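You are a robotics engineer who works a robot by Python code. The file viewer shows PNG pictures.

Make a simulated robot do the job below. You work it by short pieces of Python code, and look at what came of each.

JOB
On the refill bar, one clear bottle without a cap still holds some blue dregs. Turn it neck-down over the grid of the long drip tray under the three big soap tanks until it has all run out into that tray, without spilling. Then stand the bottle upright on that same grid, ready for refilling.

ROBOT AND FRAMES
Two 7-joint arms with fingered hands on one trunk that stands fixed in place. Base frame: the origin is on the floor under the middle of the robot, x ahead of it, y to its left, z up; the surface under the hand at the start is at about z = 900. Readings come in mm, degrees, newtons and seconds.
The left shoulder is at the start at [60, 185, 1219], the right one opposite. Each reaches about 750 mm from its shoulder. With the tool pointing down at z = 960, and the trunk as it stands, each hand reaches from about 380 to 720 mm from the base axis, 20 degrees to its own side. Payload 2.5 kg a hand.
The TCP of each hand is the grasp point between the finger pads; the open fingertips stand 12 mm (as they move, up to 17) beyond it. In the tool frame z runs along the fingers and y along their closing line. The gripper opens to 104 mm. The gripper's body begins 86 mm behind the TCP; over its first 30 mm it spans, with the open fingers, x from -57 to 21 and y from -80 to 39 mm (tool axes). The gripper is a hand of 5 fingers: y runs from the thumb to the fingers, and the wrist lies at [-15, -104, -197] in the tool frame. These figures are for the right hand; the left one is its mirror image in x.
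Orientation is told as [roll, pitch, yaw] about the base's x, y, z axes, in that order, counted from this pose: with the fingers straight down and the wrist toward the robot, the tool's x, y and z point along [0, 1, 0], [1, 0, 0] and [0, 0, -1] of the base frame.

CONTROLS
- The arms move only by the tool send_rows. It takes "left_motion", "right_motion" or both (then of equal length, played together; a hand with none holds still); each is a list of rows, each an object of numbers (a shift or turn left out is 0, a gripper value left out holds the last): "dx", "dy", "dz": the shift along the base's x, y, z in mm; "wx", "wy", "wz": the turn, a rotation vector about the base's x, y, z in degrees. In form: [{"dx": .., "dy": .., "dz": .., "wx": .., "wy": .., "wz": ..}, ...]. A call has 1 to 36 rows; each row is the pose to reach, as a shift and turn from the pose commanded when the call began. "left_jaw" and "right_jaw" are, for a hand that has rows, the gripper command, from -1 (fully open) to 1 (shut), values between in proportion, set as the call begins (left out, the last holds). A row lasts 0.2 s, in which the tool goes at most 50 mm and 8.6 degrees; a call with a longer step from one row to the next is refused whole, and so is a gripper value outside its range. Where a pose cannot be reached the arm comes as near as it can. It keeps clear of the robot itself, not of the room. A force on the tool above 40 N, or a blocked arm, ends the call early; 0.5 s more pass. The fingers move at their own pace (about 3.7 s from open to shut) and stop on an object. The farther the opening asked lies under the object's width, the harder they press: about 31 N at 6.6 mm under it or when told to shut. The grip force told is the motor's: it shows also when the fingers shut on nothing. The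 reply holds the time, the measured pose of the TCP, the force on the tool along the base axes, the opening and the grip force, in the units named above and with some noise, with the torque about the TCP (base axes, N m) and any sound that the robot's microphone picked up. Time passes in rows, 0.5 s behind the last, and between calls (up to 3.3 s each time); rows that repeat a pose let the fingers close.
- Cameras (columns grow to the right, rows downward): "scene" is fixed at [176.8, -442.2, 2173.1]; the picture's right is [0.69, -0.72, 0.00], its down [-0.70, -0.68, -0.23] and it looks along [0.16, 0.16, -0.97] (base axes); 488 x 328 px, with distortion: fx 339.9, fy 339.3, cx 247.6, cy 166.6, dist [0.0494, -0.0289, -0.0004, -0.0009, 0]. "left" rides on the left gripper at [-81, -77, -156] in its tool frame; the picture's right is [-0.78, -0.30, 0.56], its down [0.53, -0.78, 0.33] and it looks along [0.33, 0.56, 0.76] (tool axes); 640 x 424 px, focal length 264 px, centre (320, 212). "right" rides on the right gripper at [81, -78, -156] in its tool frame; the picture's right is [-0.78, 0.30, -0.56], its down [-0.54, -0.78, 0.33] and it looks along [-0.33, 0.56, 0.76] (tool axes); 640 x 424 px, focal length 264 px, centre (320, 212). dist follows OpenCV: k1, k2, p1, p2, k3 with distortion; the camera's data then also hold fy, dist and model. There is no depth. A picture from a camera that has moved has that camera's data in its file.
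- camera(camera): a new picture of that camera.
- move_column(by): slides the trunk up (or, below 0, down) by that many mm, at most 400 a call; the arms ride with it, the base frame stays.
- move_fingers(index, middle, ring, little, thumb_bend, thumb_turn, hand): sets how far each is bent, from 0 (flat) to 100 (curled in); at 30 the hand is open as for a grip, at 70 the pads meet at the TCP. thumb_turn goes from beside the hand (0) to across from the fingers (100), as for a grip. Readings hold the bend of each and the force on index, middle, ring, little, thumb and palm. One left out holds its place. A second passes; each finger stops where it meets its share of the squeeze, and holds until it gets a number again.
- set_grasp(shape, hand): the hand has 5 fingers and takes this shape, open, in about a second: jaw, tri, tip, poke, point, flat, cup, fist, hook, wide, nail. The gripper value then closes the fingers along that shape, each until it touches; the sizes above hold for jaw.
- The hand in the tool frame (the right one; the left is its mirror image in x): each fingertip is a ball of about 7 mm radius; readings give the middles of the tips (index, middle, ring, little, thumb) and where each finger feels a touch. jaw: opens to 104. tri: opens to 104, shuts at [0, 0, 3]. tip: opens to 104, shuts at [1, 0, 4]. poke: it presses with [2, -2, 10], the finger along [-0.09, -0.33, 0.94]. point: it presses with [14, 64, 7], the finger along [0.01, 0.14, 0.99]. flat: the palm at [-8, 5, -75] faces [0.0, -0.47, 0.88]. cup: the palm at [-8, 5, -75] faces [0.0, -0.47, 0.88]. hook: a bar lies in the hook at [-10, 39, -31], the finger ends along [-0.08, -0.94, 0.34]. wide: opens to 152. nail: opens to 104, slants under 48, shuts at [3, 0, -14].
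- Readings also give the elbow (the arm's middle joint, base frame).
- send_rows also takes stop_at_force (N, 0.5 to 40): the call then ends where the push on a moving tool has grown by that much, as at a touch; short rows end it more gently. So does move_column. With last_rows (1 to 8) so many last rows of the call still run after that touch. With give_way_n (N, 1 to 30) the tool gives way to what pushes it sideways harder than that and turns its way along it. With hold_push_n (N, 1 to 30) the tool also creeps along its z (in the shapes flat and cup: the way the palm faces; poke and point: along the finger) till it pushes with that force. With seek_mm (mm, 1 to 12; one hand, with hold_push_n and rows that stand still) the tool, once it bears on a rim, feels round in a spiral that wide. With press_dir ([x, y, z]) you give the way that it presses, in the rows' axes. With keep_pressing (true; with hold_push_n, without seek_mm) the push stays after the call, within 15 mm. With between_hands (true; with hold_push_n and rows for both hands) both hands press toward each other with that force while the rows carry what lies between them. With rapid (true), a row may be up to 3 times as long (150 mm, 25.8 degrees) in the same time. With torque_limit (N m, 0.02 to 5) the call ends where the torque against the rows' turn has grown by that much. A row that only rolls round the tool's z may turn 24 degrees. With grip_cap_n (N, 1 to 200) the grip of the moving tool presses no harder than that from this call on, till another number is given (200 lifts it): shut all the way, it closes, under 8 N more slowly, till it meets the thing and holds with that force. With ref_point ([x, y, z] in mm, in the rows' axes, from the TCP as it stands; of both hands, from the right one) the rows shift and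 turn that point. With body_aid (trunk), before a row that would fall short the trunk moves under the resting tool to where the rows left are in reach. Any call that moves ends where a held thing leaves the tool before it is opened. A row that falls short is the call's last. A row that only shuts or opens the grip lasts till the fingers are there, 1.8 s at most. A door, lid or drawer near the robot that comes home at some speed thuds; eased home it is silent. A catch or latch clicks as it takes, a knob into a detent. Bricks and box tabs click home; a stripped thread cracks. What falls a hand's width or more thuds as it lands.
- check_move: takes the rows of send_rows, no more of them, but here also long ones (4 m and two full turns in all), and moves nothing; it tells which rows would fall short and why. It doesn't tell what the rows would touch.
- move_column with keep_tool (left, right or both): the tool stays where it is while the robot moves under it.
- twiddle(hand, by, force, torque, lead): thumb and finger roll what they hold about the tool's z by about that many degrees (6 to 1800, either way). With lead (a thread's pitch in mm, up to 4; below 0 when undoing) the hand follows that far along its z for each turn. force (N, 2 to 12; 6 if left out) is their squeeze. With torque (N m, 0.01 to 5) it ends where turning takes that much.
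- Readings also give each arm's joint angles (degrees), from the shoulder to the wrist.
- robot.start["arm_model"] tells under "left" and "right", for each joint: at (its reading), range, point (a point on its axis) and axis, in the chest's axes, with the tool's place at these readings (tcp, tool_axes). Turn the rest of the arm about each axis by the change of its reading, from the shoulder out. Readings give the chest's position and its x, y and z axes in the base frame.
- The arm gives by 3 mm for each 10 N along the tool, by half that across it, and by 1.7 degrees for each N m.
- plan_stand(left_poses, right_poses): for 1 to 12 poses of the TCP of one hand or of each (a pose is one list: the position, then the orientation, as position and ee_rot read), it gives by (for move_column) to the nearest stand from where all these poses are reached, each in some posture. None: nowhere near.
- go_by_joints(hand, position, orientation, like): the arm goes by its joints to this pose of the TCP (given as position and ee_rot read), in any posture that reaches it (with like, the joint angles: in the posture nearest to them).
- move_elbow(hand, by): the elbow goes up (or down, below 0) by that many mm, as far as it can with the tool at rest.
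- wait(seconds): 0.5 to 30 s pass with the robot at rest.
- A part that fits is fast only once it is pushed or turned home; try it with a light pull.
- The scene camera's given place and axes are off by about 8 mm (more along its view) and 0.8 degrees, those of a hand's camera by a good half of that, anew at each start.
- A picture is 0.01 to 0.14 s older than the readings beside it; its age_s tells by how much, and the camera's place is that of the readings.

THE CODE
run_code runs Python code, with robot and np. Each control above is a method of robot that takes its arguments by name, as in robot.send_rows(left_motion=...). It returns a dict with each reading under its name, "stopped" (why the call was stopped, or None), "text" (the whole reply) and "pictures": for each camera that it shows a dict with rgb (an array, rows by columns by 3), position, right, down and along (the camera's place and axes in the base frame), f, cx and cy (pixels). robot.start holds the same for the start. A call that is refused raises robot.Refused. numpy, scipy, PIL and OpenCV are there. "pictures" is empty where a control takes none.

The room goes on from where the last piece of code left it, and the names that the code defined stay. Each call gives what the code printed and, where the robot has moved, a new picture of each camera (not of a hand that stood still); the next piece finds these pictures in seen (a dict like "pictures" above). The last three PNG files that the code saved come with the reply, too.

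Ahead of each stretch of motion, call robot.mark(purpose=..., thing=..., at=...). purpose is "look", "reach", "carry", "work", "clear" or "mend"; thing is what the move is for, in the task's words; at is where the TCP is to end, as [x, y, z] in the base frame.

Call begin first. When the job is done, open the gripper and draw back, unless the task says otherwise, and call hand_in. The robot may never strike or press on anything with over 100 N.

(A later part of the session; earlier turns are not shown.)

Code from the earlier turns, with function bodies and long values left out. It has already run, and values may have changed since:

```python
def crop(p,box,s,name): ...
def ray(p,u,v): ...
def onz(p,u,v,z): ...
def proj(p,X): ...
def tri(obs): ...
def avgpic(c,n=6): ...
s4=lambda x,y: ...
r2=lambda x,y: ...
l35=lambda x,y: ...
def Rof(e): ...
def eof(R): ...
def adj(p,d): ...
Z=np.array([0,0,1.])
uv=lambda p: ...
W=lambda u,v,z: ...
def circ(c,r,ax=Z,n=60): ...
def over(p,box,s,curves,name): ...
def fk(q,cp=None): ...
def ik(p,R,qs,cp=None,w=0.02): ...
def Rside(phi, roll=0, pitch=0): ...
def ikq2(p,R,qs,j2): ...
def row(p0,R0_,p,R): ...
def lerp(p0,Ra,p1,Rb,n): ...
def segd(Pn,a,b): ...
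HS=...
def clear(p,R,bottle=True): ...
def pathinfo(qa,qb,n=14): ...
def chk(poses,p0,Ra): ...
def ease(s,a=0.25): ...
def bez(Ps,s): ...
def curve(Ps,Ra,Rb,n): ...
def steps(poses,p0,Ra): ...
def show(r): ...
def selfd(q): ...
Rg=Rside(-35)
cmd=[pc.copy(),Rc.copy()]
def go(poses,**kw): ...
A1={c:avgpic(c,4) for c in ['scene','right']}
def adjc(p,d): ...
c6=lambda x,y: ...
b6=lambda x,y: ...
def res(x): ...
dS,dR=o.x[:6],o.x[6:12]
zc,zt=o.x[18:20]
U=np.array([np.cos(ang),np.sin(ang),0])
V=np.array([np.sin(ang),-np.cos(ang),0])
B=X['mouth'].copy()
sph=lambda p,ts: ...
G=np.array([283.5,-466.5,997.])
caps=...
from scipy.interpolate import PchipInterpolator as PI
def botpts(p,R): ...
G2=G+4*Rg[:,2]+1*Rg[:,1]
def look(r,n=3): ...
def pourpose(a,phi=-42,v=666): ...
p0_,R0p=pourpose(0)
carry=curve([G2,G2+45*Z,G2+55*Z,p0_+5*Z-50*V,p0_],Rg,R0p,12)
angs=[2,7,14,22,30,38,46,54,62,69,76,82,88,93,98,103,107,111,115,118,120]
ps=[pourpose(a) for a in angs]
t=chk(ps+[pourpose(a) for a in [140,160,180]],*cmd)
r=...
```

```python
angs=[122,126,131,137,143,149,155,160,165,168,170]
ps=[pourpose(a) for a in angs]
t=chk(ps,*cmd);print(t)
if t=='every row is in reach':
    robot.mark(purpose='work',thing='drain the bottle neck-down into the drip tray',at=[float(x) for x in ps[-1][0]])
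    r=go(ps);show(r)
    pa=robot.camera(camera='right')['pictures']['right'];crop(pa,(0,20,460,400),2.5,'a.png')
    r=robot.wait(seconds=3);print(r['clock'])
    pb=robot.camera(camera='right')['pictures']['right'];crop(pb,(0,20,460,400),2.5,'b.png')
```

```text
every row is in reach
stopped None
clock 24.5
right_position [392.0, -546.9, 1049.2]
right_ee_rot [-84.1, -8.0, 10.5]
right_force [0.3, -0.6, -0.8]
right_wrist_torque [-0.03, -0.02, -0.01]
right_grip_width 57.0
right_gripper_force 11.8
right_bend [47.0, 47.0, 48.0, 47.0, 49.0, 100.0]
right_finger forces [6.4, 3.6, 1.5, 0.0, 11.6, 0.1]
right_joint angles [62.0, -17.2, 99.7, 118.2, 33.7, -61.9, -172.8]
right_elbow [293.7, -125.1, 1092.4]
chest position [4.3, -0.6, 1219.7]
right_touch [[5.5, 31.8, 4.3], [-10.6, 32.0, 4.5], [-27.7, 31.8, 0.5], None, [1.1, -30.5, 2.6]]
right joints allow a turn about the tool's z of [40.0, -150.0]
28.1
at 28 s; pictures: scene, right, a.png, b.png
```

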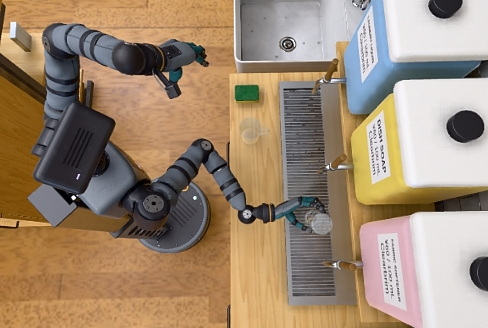

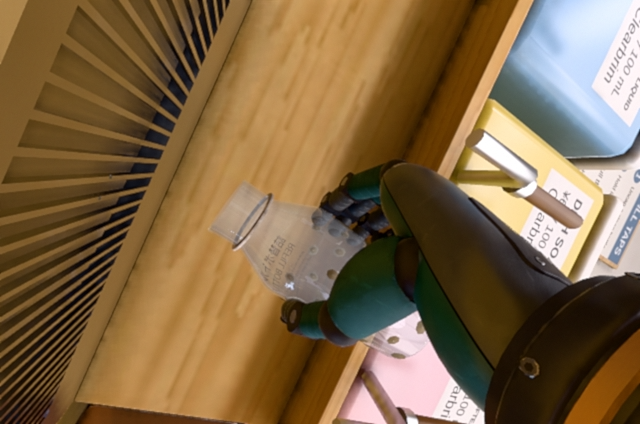

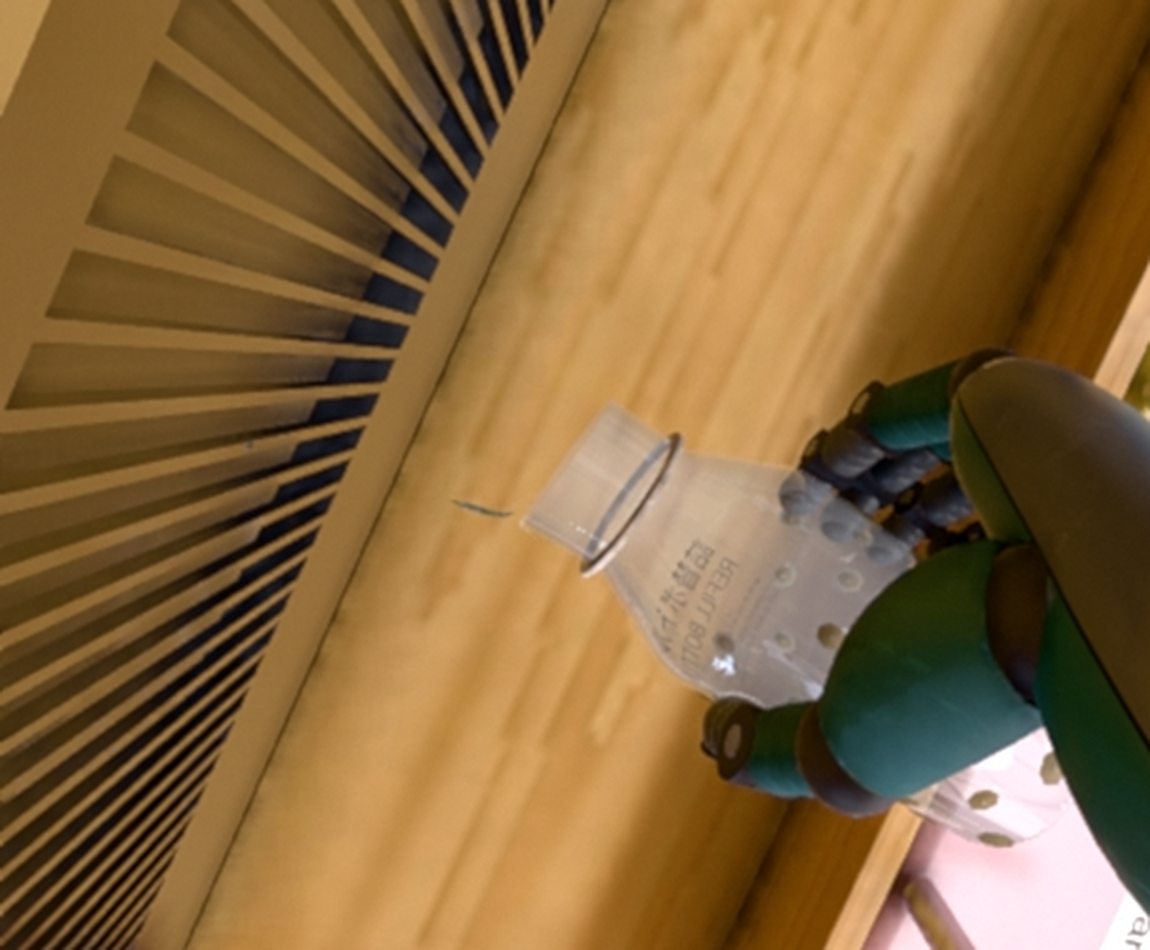

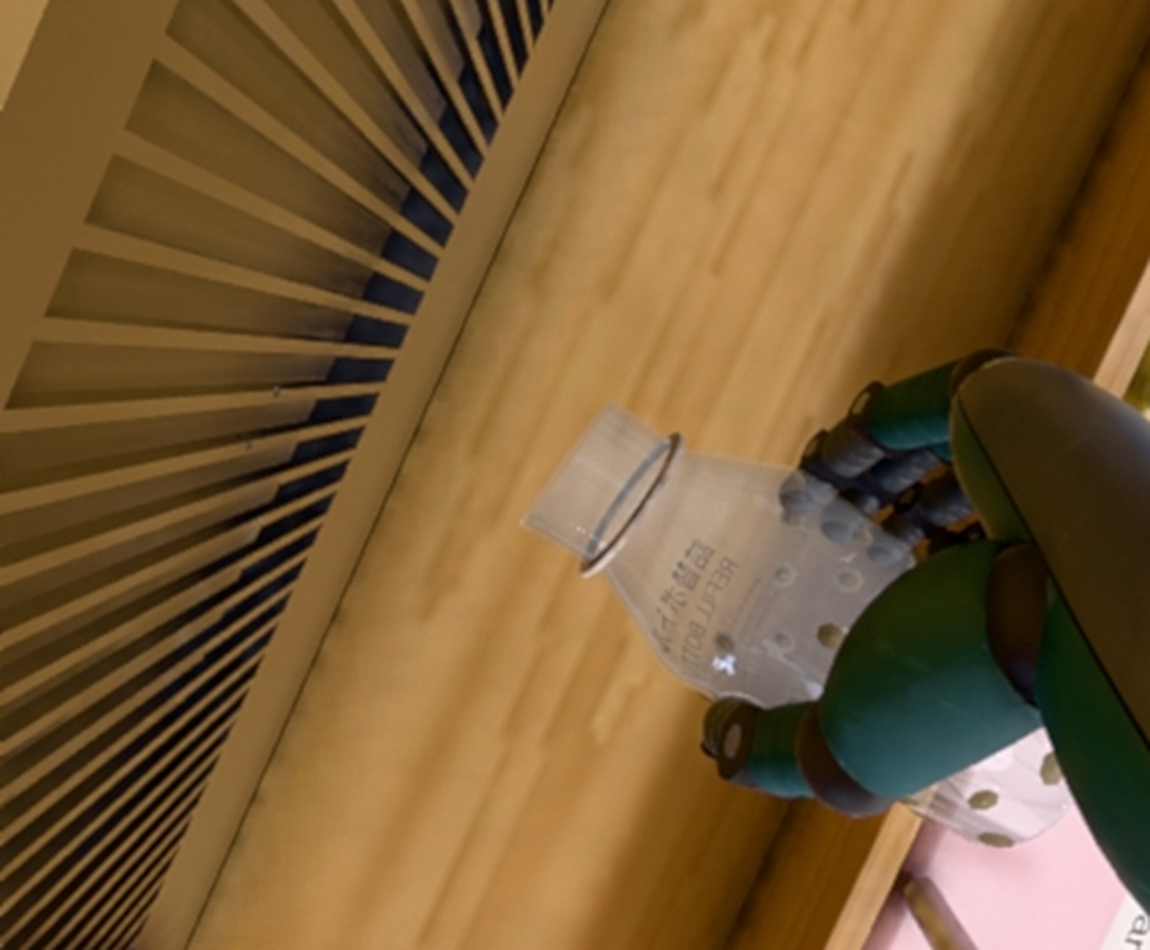

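```python
ims=[]
for i in range(6):
    r=robot.wait(seconds=0.6)
    p_=robot.camera(camera='right')['pictures']['right'];ims.append(p_['rgb'][150:310,80:330])
print(r['clock'])
crop(np.vstack([np.hstack(ims[i:i+2]) for i in (0,2,4)]),(0,0,500,480),2.6,'a.png')
```

```text
31.7
at 32 s; pictures: scene, a.png
```

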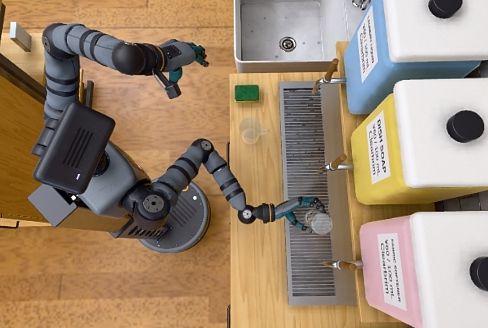

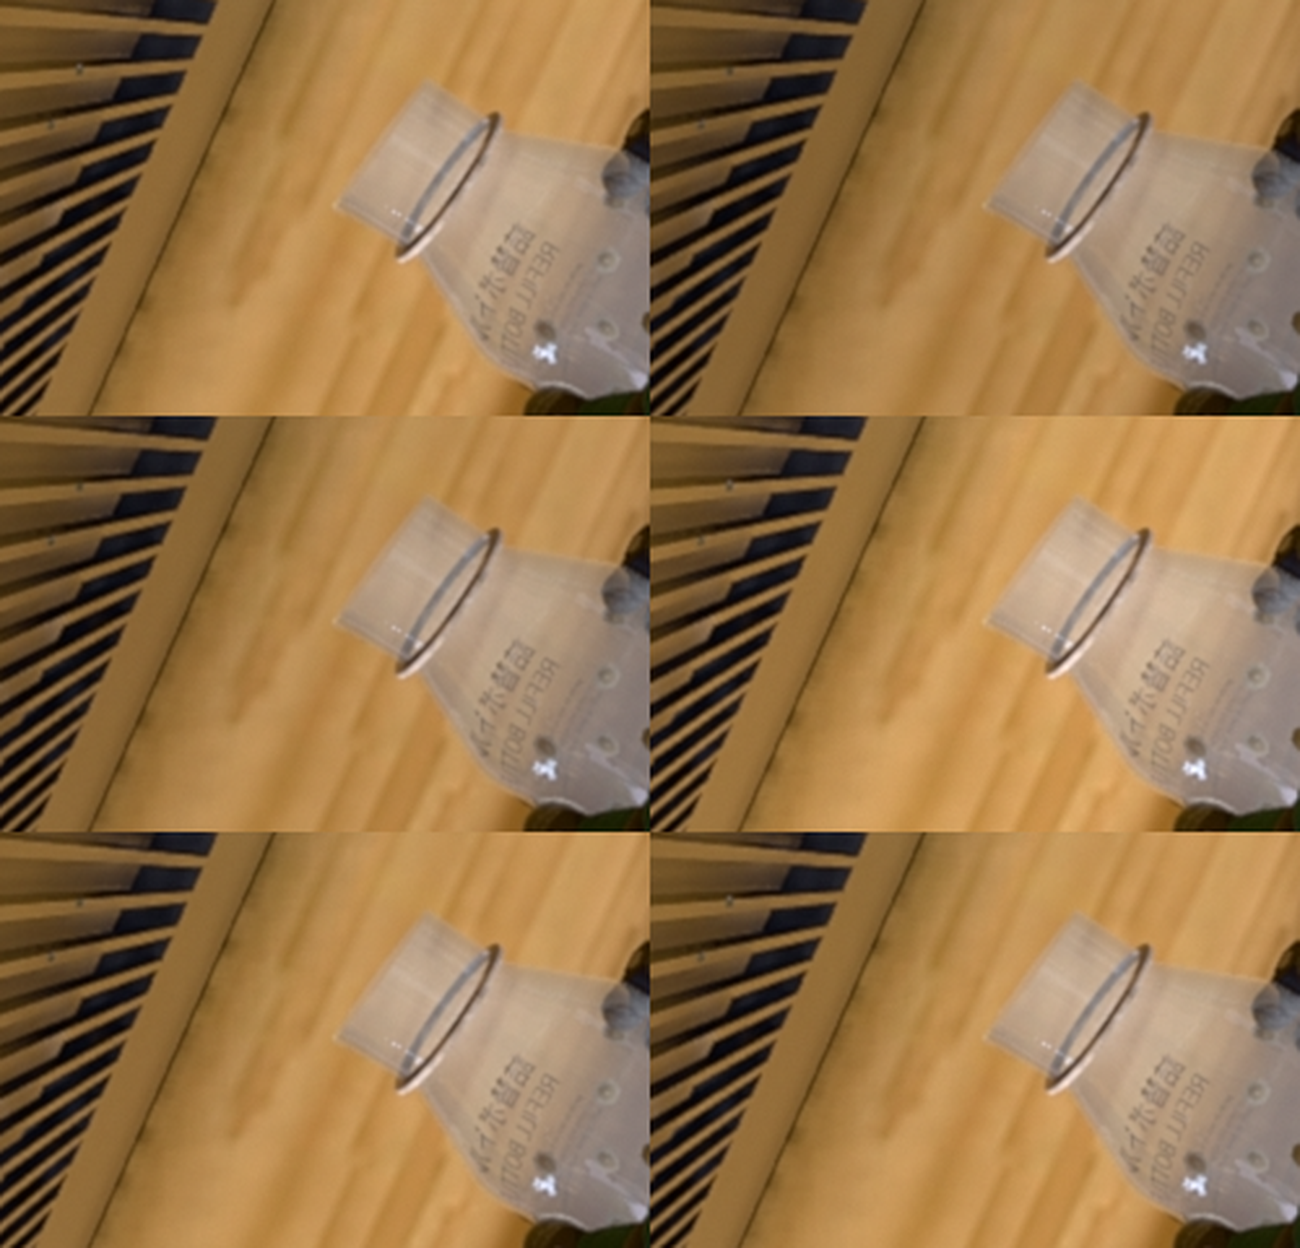

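```python
n=25
angs=[170*(1-ease(s,0.15)) for s in np.linspace(0,1,n+1)[1:]]
ps=[]
for a in angs:
    p,R=pourpose(a); ps.append((p-Z*12*max(0,1-a/25)**2,R))
ps.append((ps[-1][0]-4*Z,ps[-1][1]))
print(steps(ps,*cmd),[int(botpts(p,R)[:,2].min()-924) for p,R in ps])
t=chk(ps,*cmd);print(t)
if t=='every row is in reach':
    robot.mark(purpose='carry',thing='emptied bottle, upright onto the grid of the drip tray',at=[float(x) for x in ps[-1][0]])
    r=go(ps);show(r);A6=look(r)
```

```text
(np.float64(7.869507150175894), np.float64(8.000000000000034)) [48, 48, 47, 46, 47, 46, 46, 48, 50, 52, 50, 49, 40, 33, 29, 25, 23, 22, 21, 20, 19, 17, 16, 15, 15, 11]
every row is in reach
stopped None
clock 37.4
right_position [381.3, -558.2, 1025.6]
right_ee_rot [89.9, 0.0, -94.9]
right_force [-0.6, 0.3, -0.4]
right_wrist_torque [0.0, 0.01, -0.03]
right_grip_width 57.0
right_gripper_force 11.6
right_bend [47.0, 47.0, 48.0, 47.0, 49.0, 100.0]
right_finger forces [6.5, 3.5, 1.6, 0.0, 11.6, 0.0]
right_joint angles [95.5, 29.0, 142.4, 106.2, 7.7, -94.9, -54.3]
right_elbow [294.1, -330.2, 1221.7]
chest position [3.8, -2.2, 1216.4]
right_touch [[6.1, 32.0, 3.5], [-11.5, 31.5, 4.5], [-27.2, 31.0, 1.1], None, [1.2, -30.6, 3.0]]
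right joints allow a turn about the tool's z of [160.0, -160.0]
at 39 s; pictures: scene, right, a.png, b.png
```

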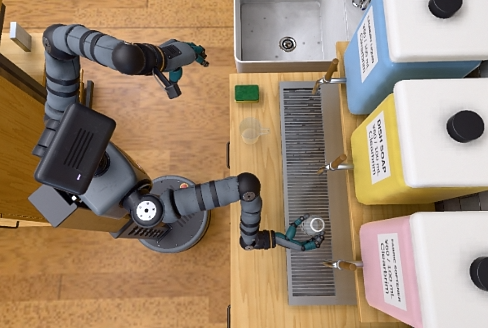

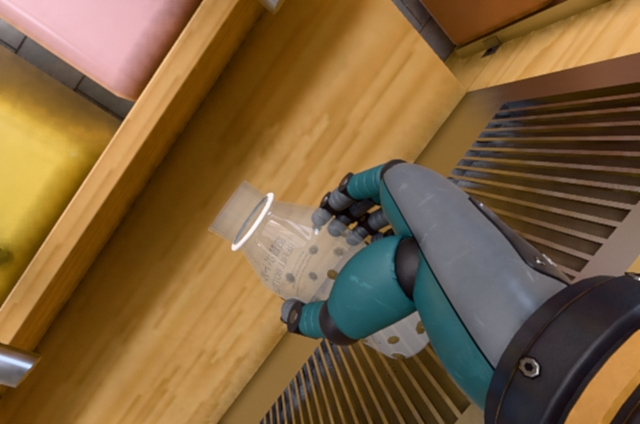

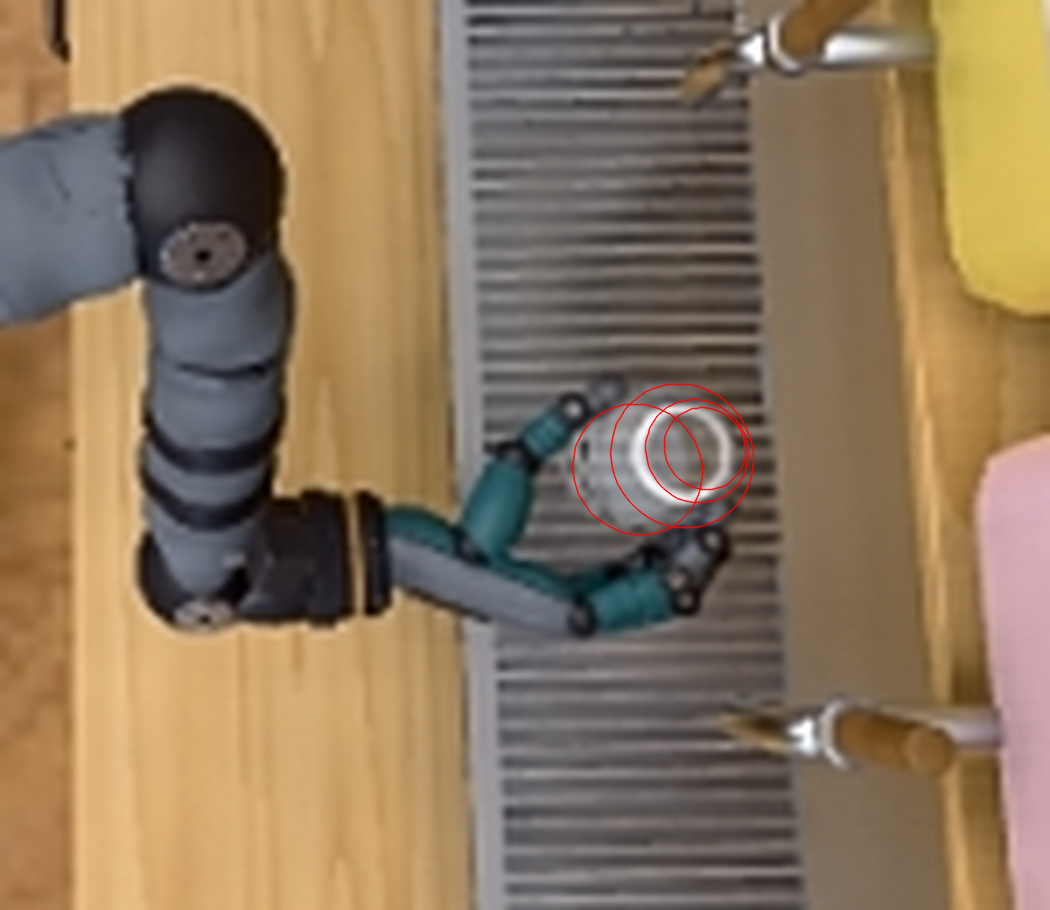

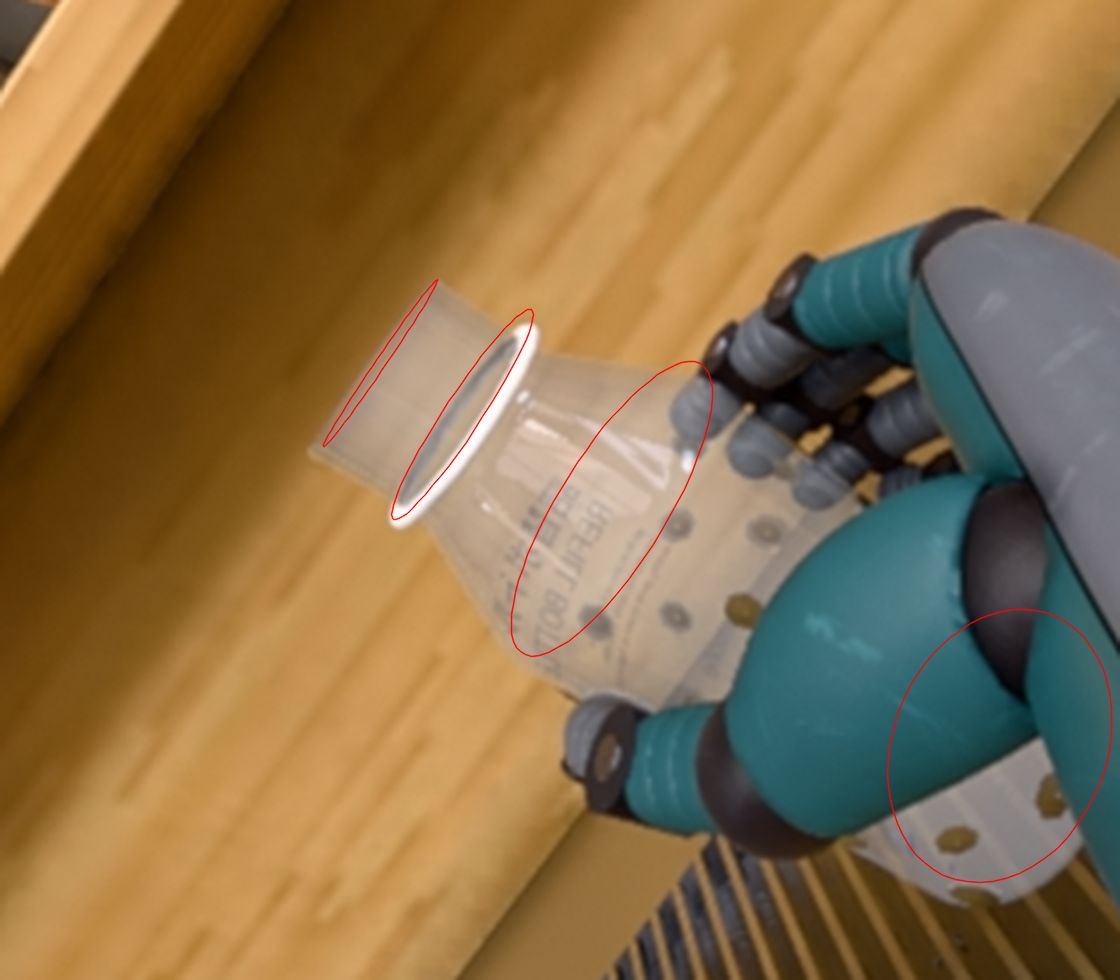

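```python
ps=[(cmd[0]-Z*d,cmd[1]) for d in [2,4,6,7.5,9,10,11,12,13,14,15,16,17]]
print(chk(ps+[(ps[-1][0]-90*cmd[1][:,2]+15*Z,cmd[1]),(ps[-1][0]-140*cmd[1][:,2]+50*Z,cmd[1])],*cmd))
robot.mark(purpose='carry',thing='emptied bottle, stand it on the grid of the drip tray',at=[float(x) for x in cmd[0]-10*Z])
r=go(ps,stop_at_force=3);show(r);A7=look(r)
```

```text
every row is in reach
stopped stopped in row 8 (right hand): the force on the tool changed by as much as was asked; the commanded pose now lies on the row's line, as far along as the tool got
clock 41.0
right_position [382.2, -558.0, 1018.0]
right_ee_rot [89.8, -0.1, -94.9]
right_force [-0.1, 0.3, 1.3]
right_wrist_torque [-0.03, -0.03, 0.02]
right_grip_width 57.0
right_gripper_force 11.5
right_bend [47.0, 47.0, 48.0, 47.0, 49.0, 99.0]
right_finger forces [6.5, 3.5, 1.5, 0.0, 11.5, 0.1]
right_joint angles [86.7, 22.2, 139.3, 103.9, 16.4, -92.5, -45.2]
right_elbow [300.3, -298.1, 1189.8]
chest position [3.0, -2.5, 1220.7]
right_touch [[5.6, 32.1, 3.5], [-11.2, 32.0, 4.2], [-27.1, 30.5, 0.5], None, [1.6, -31.8, 3.3]]
right joints allow a turn about the tool's z of [160.0, -150.0]
stopped in row 8 (right hand) the force on the tool changed by as much as was asked; the commanded pose now lies on the row's line, as far along as the tool got
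at 41 s; pictures: scene, right, a.png, b.png
```

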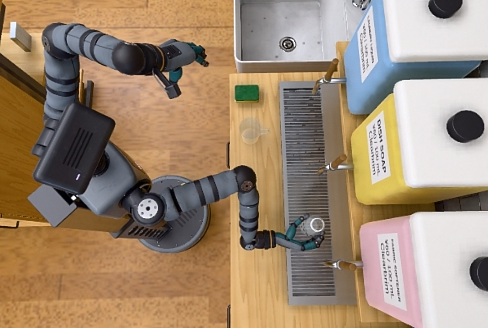

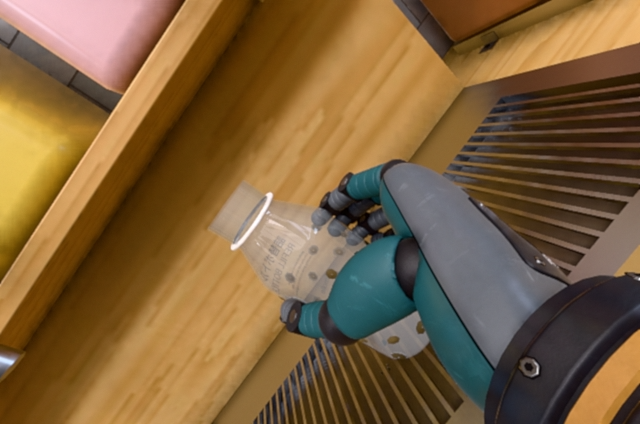

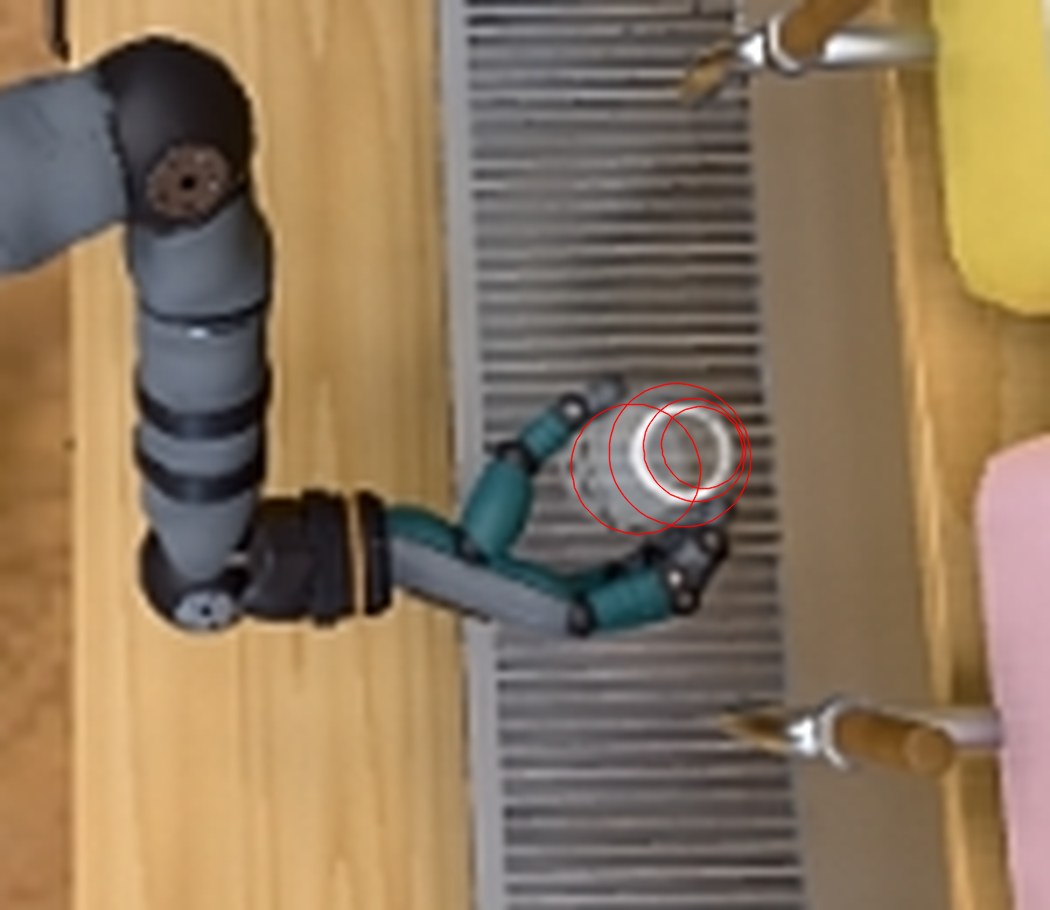

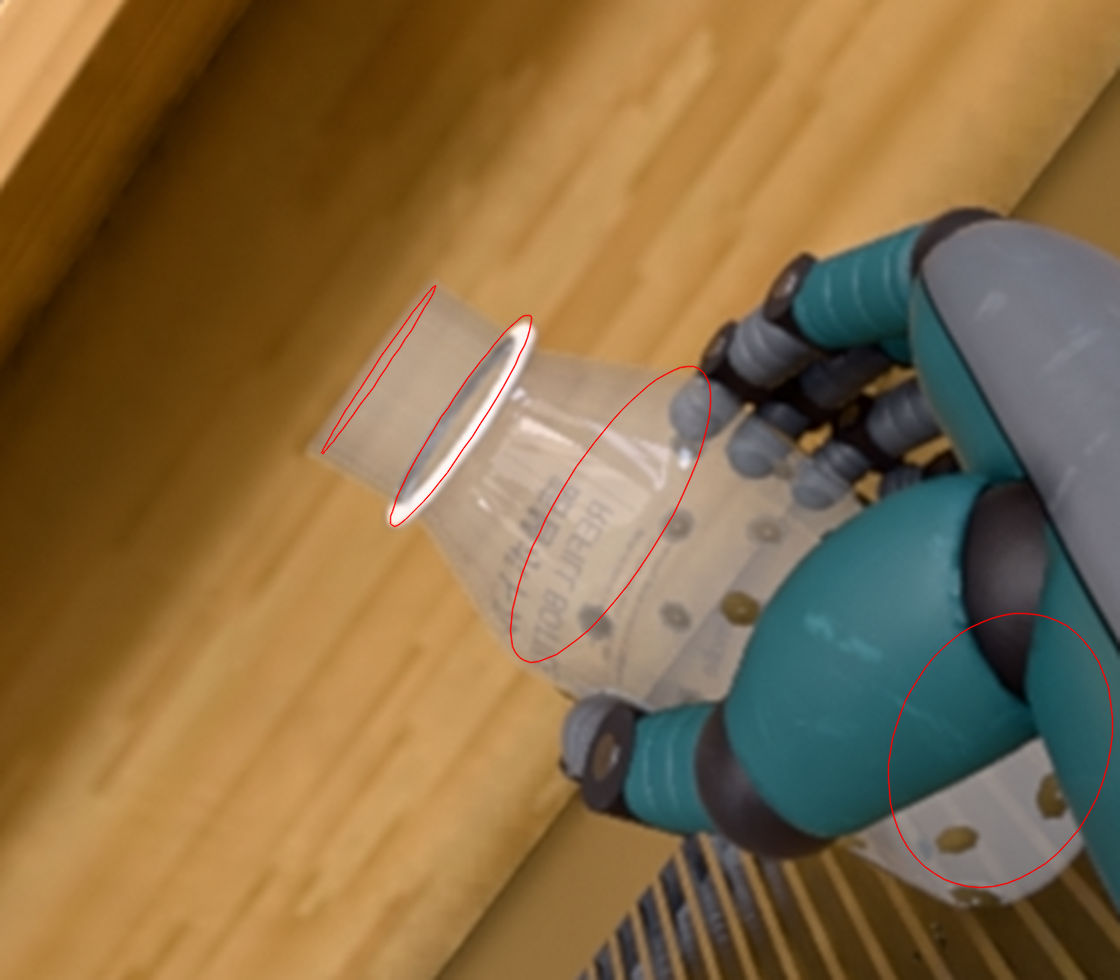

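```python
PL=cmd[0].copy();RL=cmd[1].copy()
END=PL-110*RL[:,2]-35*V+45*Z
ret=curve([PL,PL-90*RL[:,2]+5*Z,END],RL,RL,9)
print(chk(ret,*cmd),min(clear(p,R,False)['tap'] for p,R in ret))
robot.mark(purpose='clear',thing='emptied bottle standing on the grid',at=[float(x) for x in END])
r=go([(PL,RL)],right_jaw=-1);print(r['stopped'],r['right_grip_width'],r['right_finger forces'],r['right_position'])
if r['right_grip_width']>92 and chk(ret,*cmd)=='every row is in reach':
    r=go(ret)
show(r)
A8={c:avgpic(c,3) for c in ['scene','right']}
cs=[circ(PL-3*RL[:,2]+h*Z,rr) for h,rr in [(-92,32),(22,32),(55.5,23),(72.5,18)]]
crop(A8['scene'],(200,60,400,328),4.5,'a.png')
over(adjc(A8['right'],dR),(150,150,400,400),4,cs,'b.png')
```

```text
every row is in reach 85.30690382161472
None 97.1 [0.0, 0.0, 0.1, 0.1, 0.0, 0.1] [382.0, -557.7, 1018.1]
stopped None
clock 45.8
right_position [247.1, -524.2, 1063.2]
right_ee_rot [89.7, 0.1, -94.7]
right_force [-0.7, 0.6, 0.3]
right_wrist_torque [0.0, 0.01, -0.01]
right_grip_width 97.1
right_gripper_force 0.1
right_bend [31.0, 30.0, 30.0, 30.0, 34.0, 97.0]
right_finger forces [0.0, 0.1, 0.0, 0.0, 0.0, 0.0]
right_joint angles [59.8, 15.1, 128.2, 126.0, 38.8, -110.7, -4.0]
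right_elbow [274.7, -271.6, 1077.8]
chest position [3.2, -1.8, 1218.4]
right joints allow a turn about the tool's z of [30.0, -200.0]
at 47 s; pictures: scene, right, a.png, b.png
```

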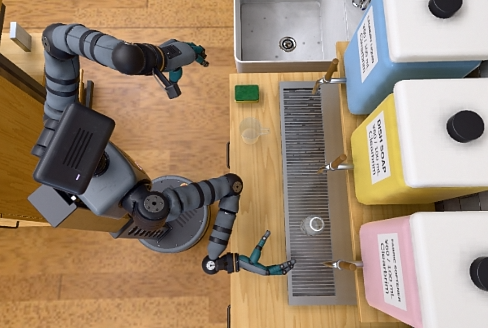

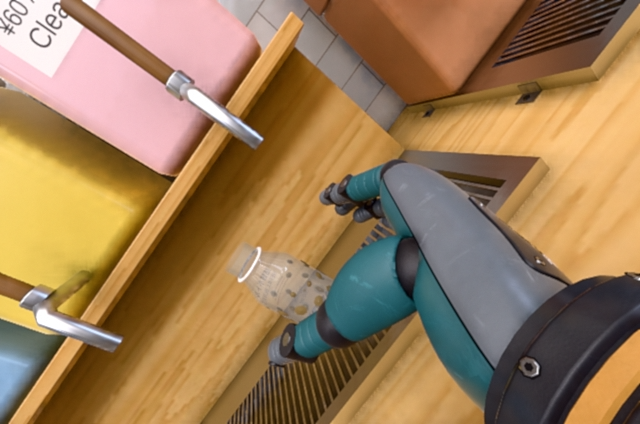

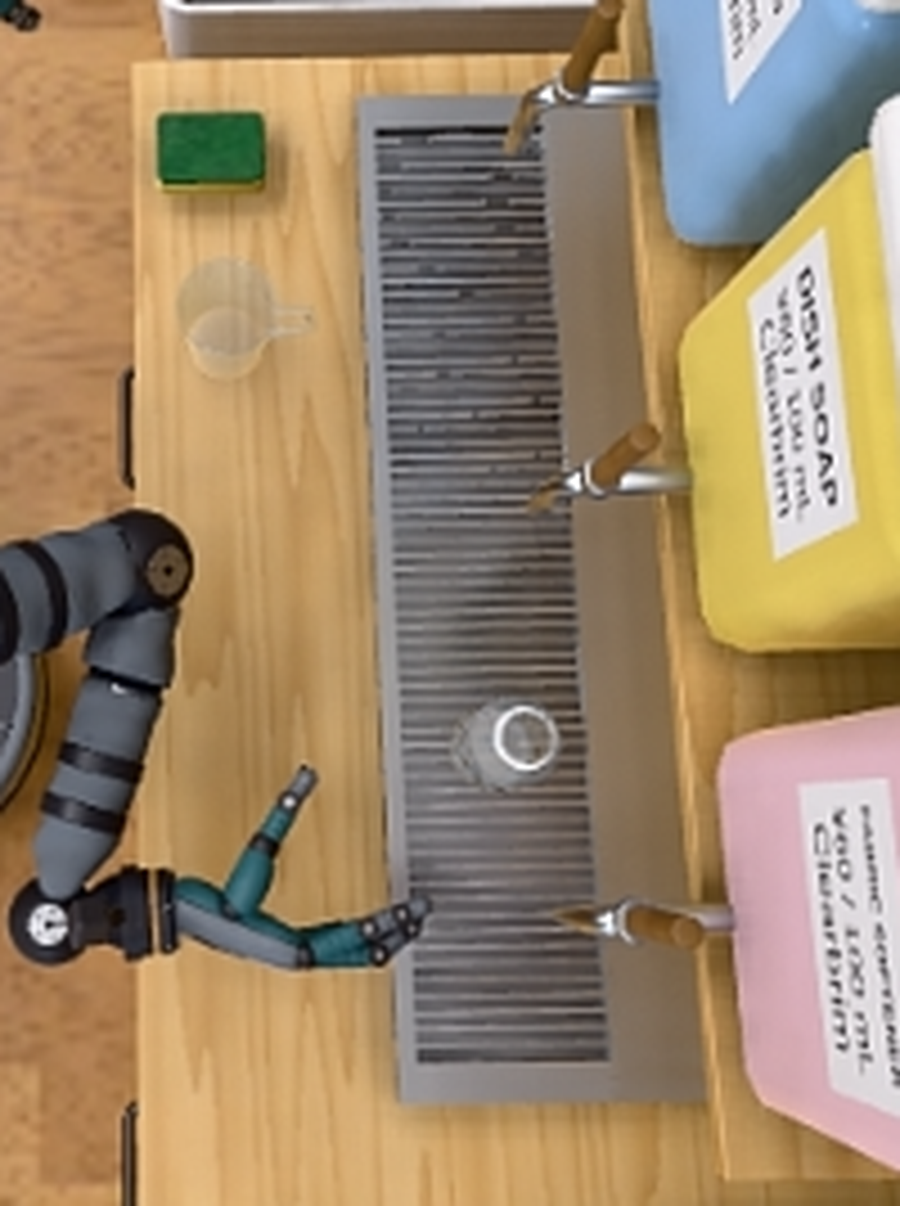

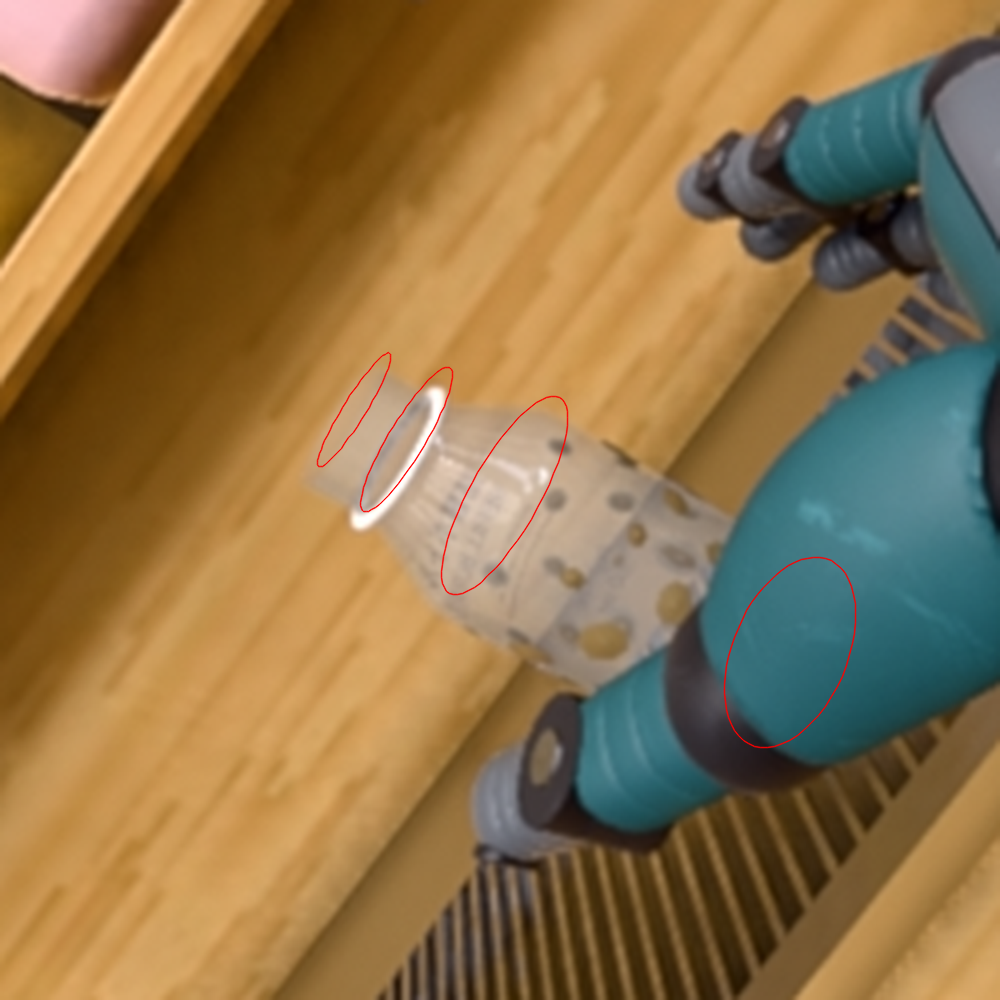

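```python
r=robot.wait(seconds=1.5)
A9={c:avgpic(c,3) for c in ['scene','right']}
crop(np.hstack([A8['right']['rgb'][220:350,210:350],A9['right']['rgb'][220:350,210:350]]),(0,0,280,130),4.5,'a.png')
crop(np.hstack([A1['scene']['rgb'][180:270,250:350],A9['scene']['rgb'][180:270,250:350]]),(0,0,200,90),7,'b.png')
Xc,e=tri([(adjc(A8['scene'],dS),200+526/4.5,60+738/4.5),(adjc(A8['right'],dR),150+399/4,150+458/4)]);print(uv(Xc),e,'expected collar z',B[2]-zc+zt)
```

```text
[-121.   658.1 1072.9] [0.8, 0.8] expected collar z 1072.28965211361
at 52 s; pictures: scene, a.png, b.png
```

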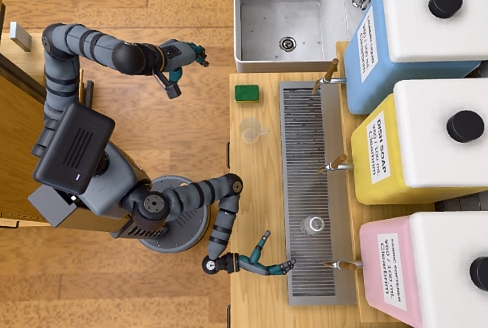

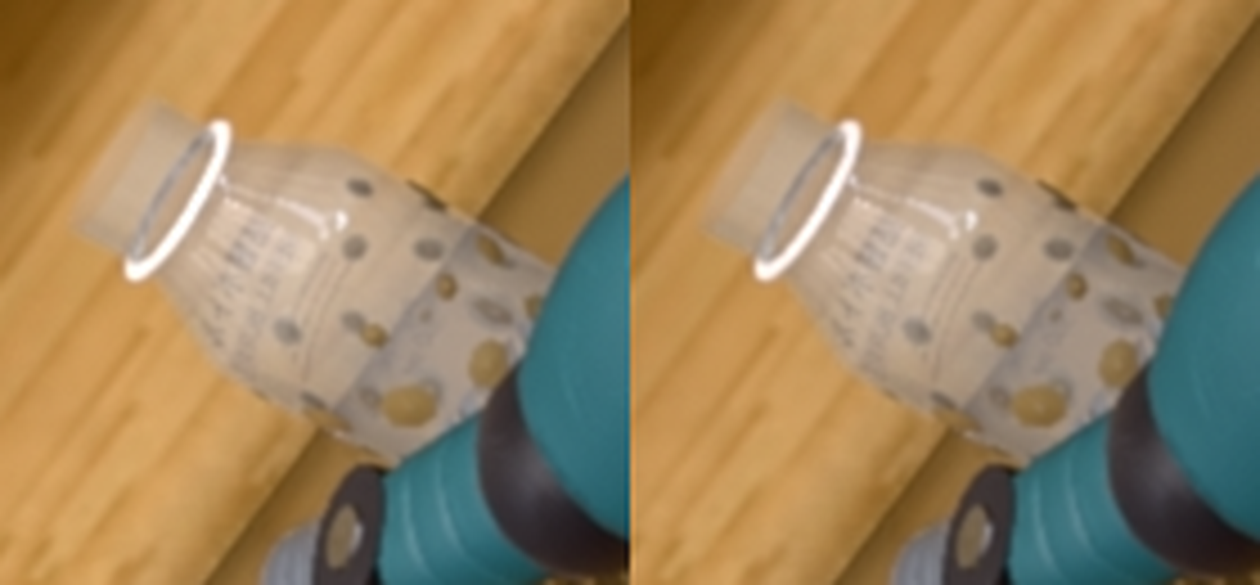

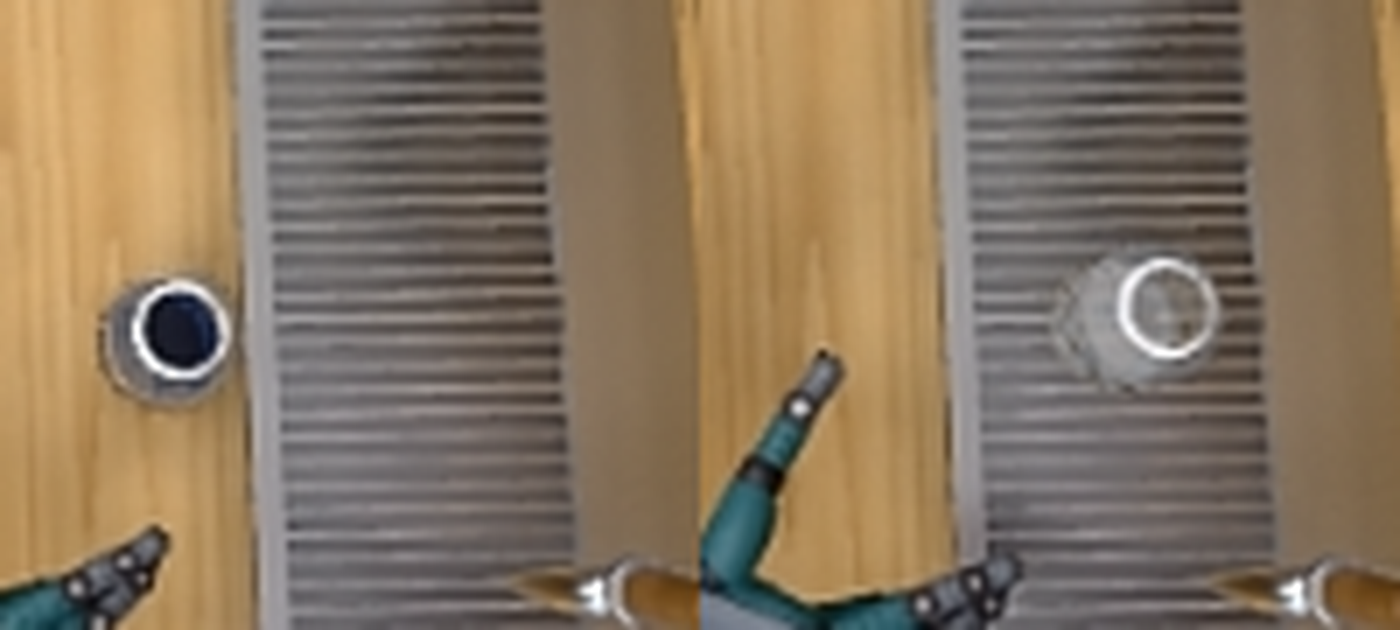

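Request:
hand_in()

```text
Handed in.
```

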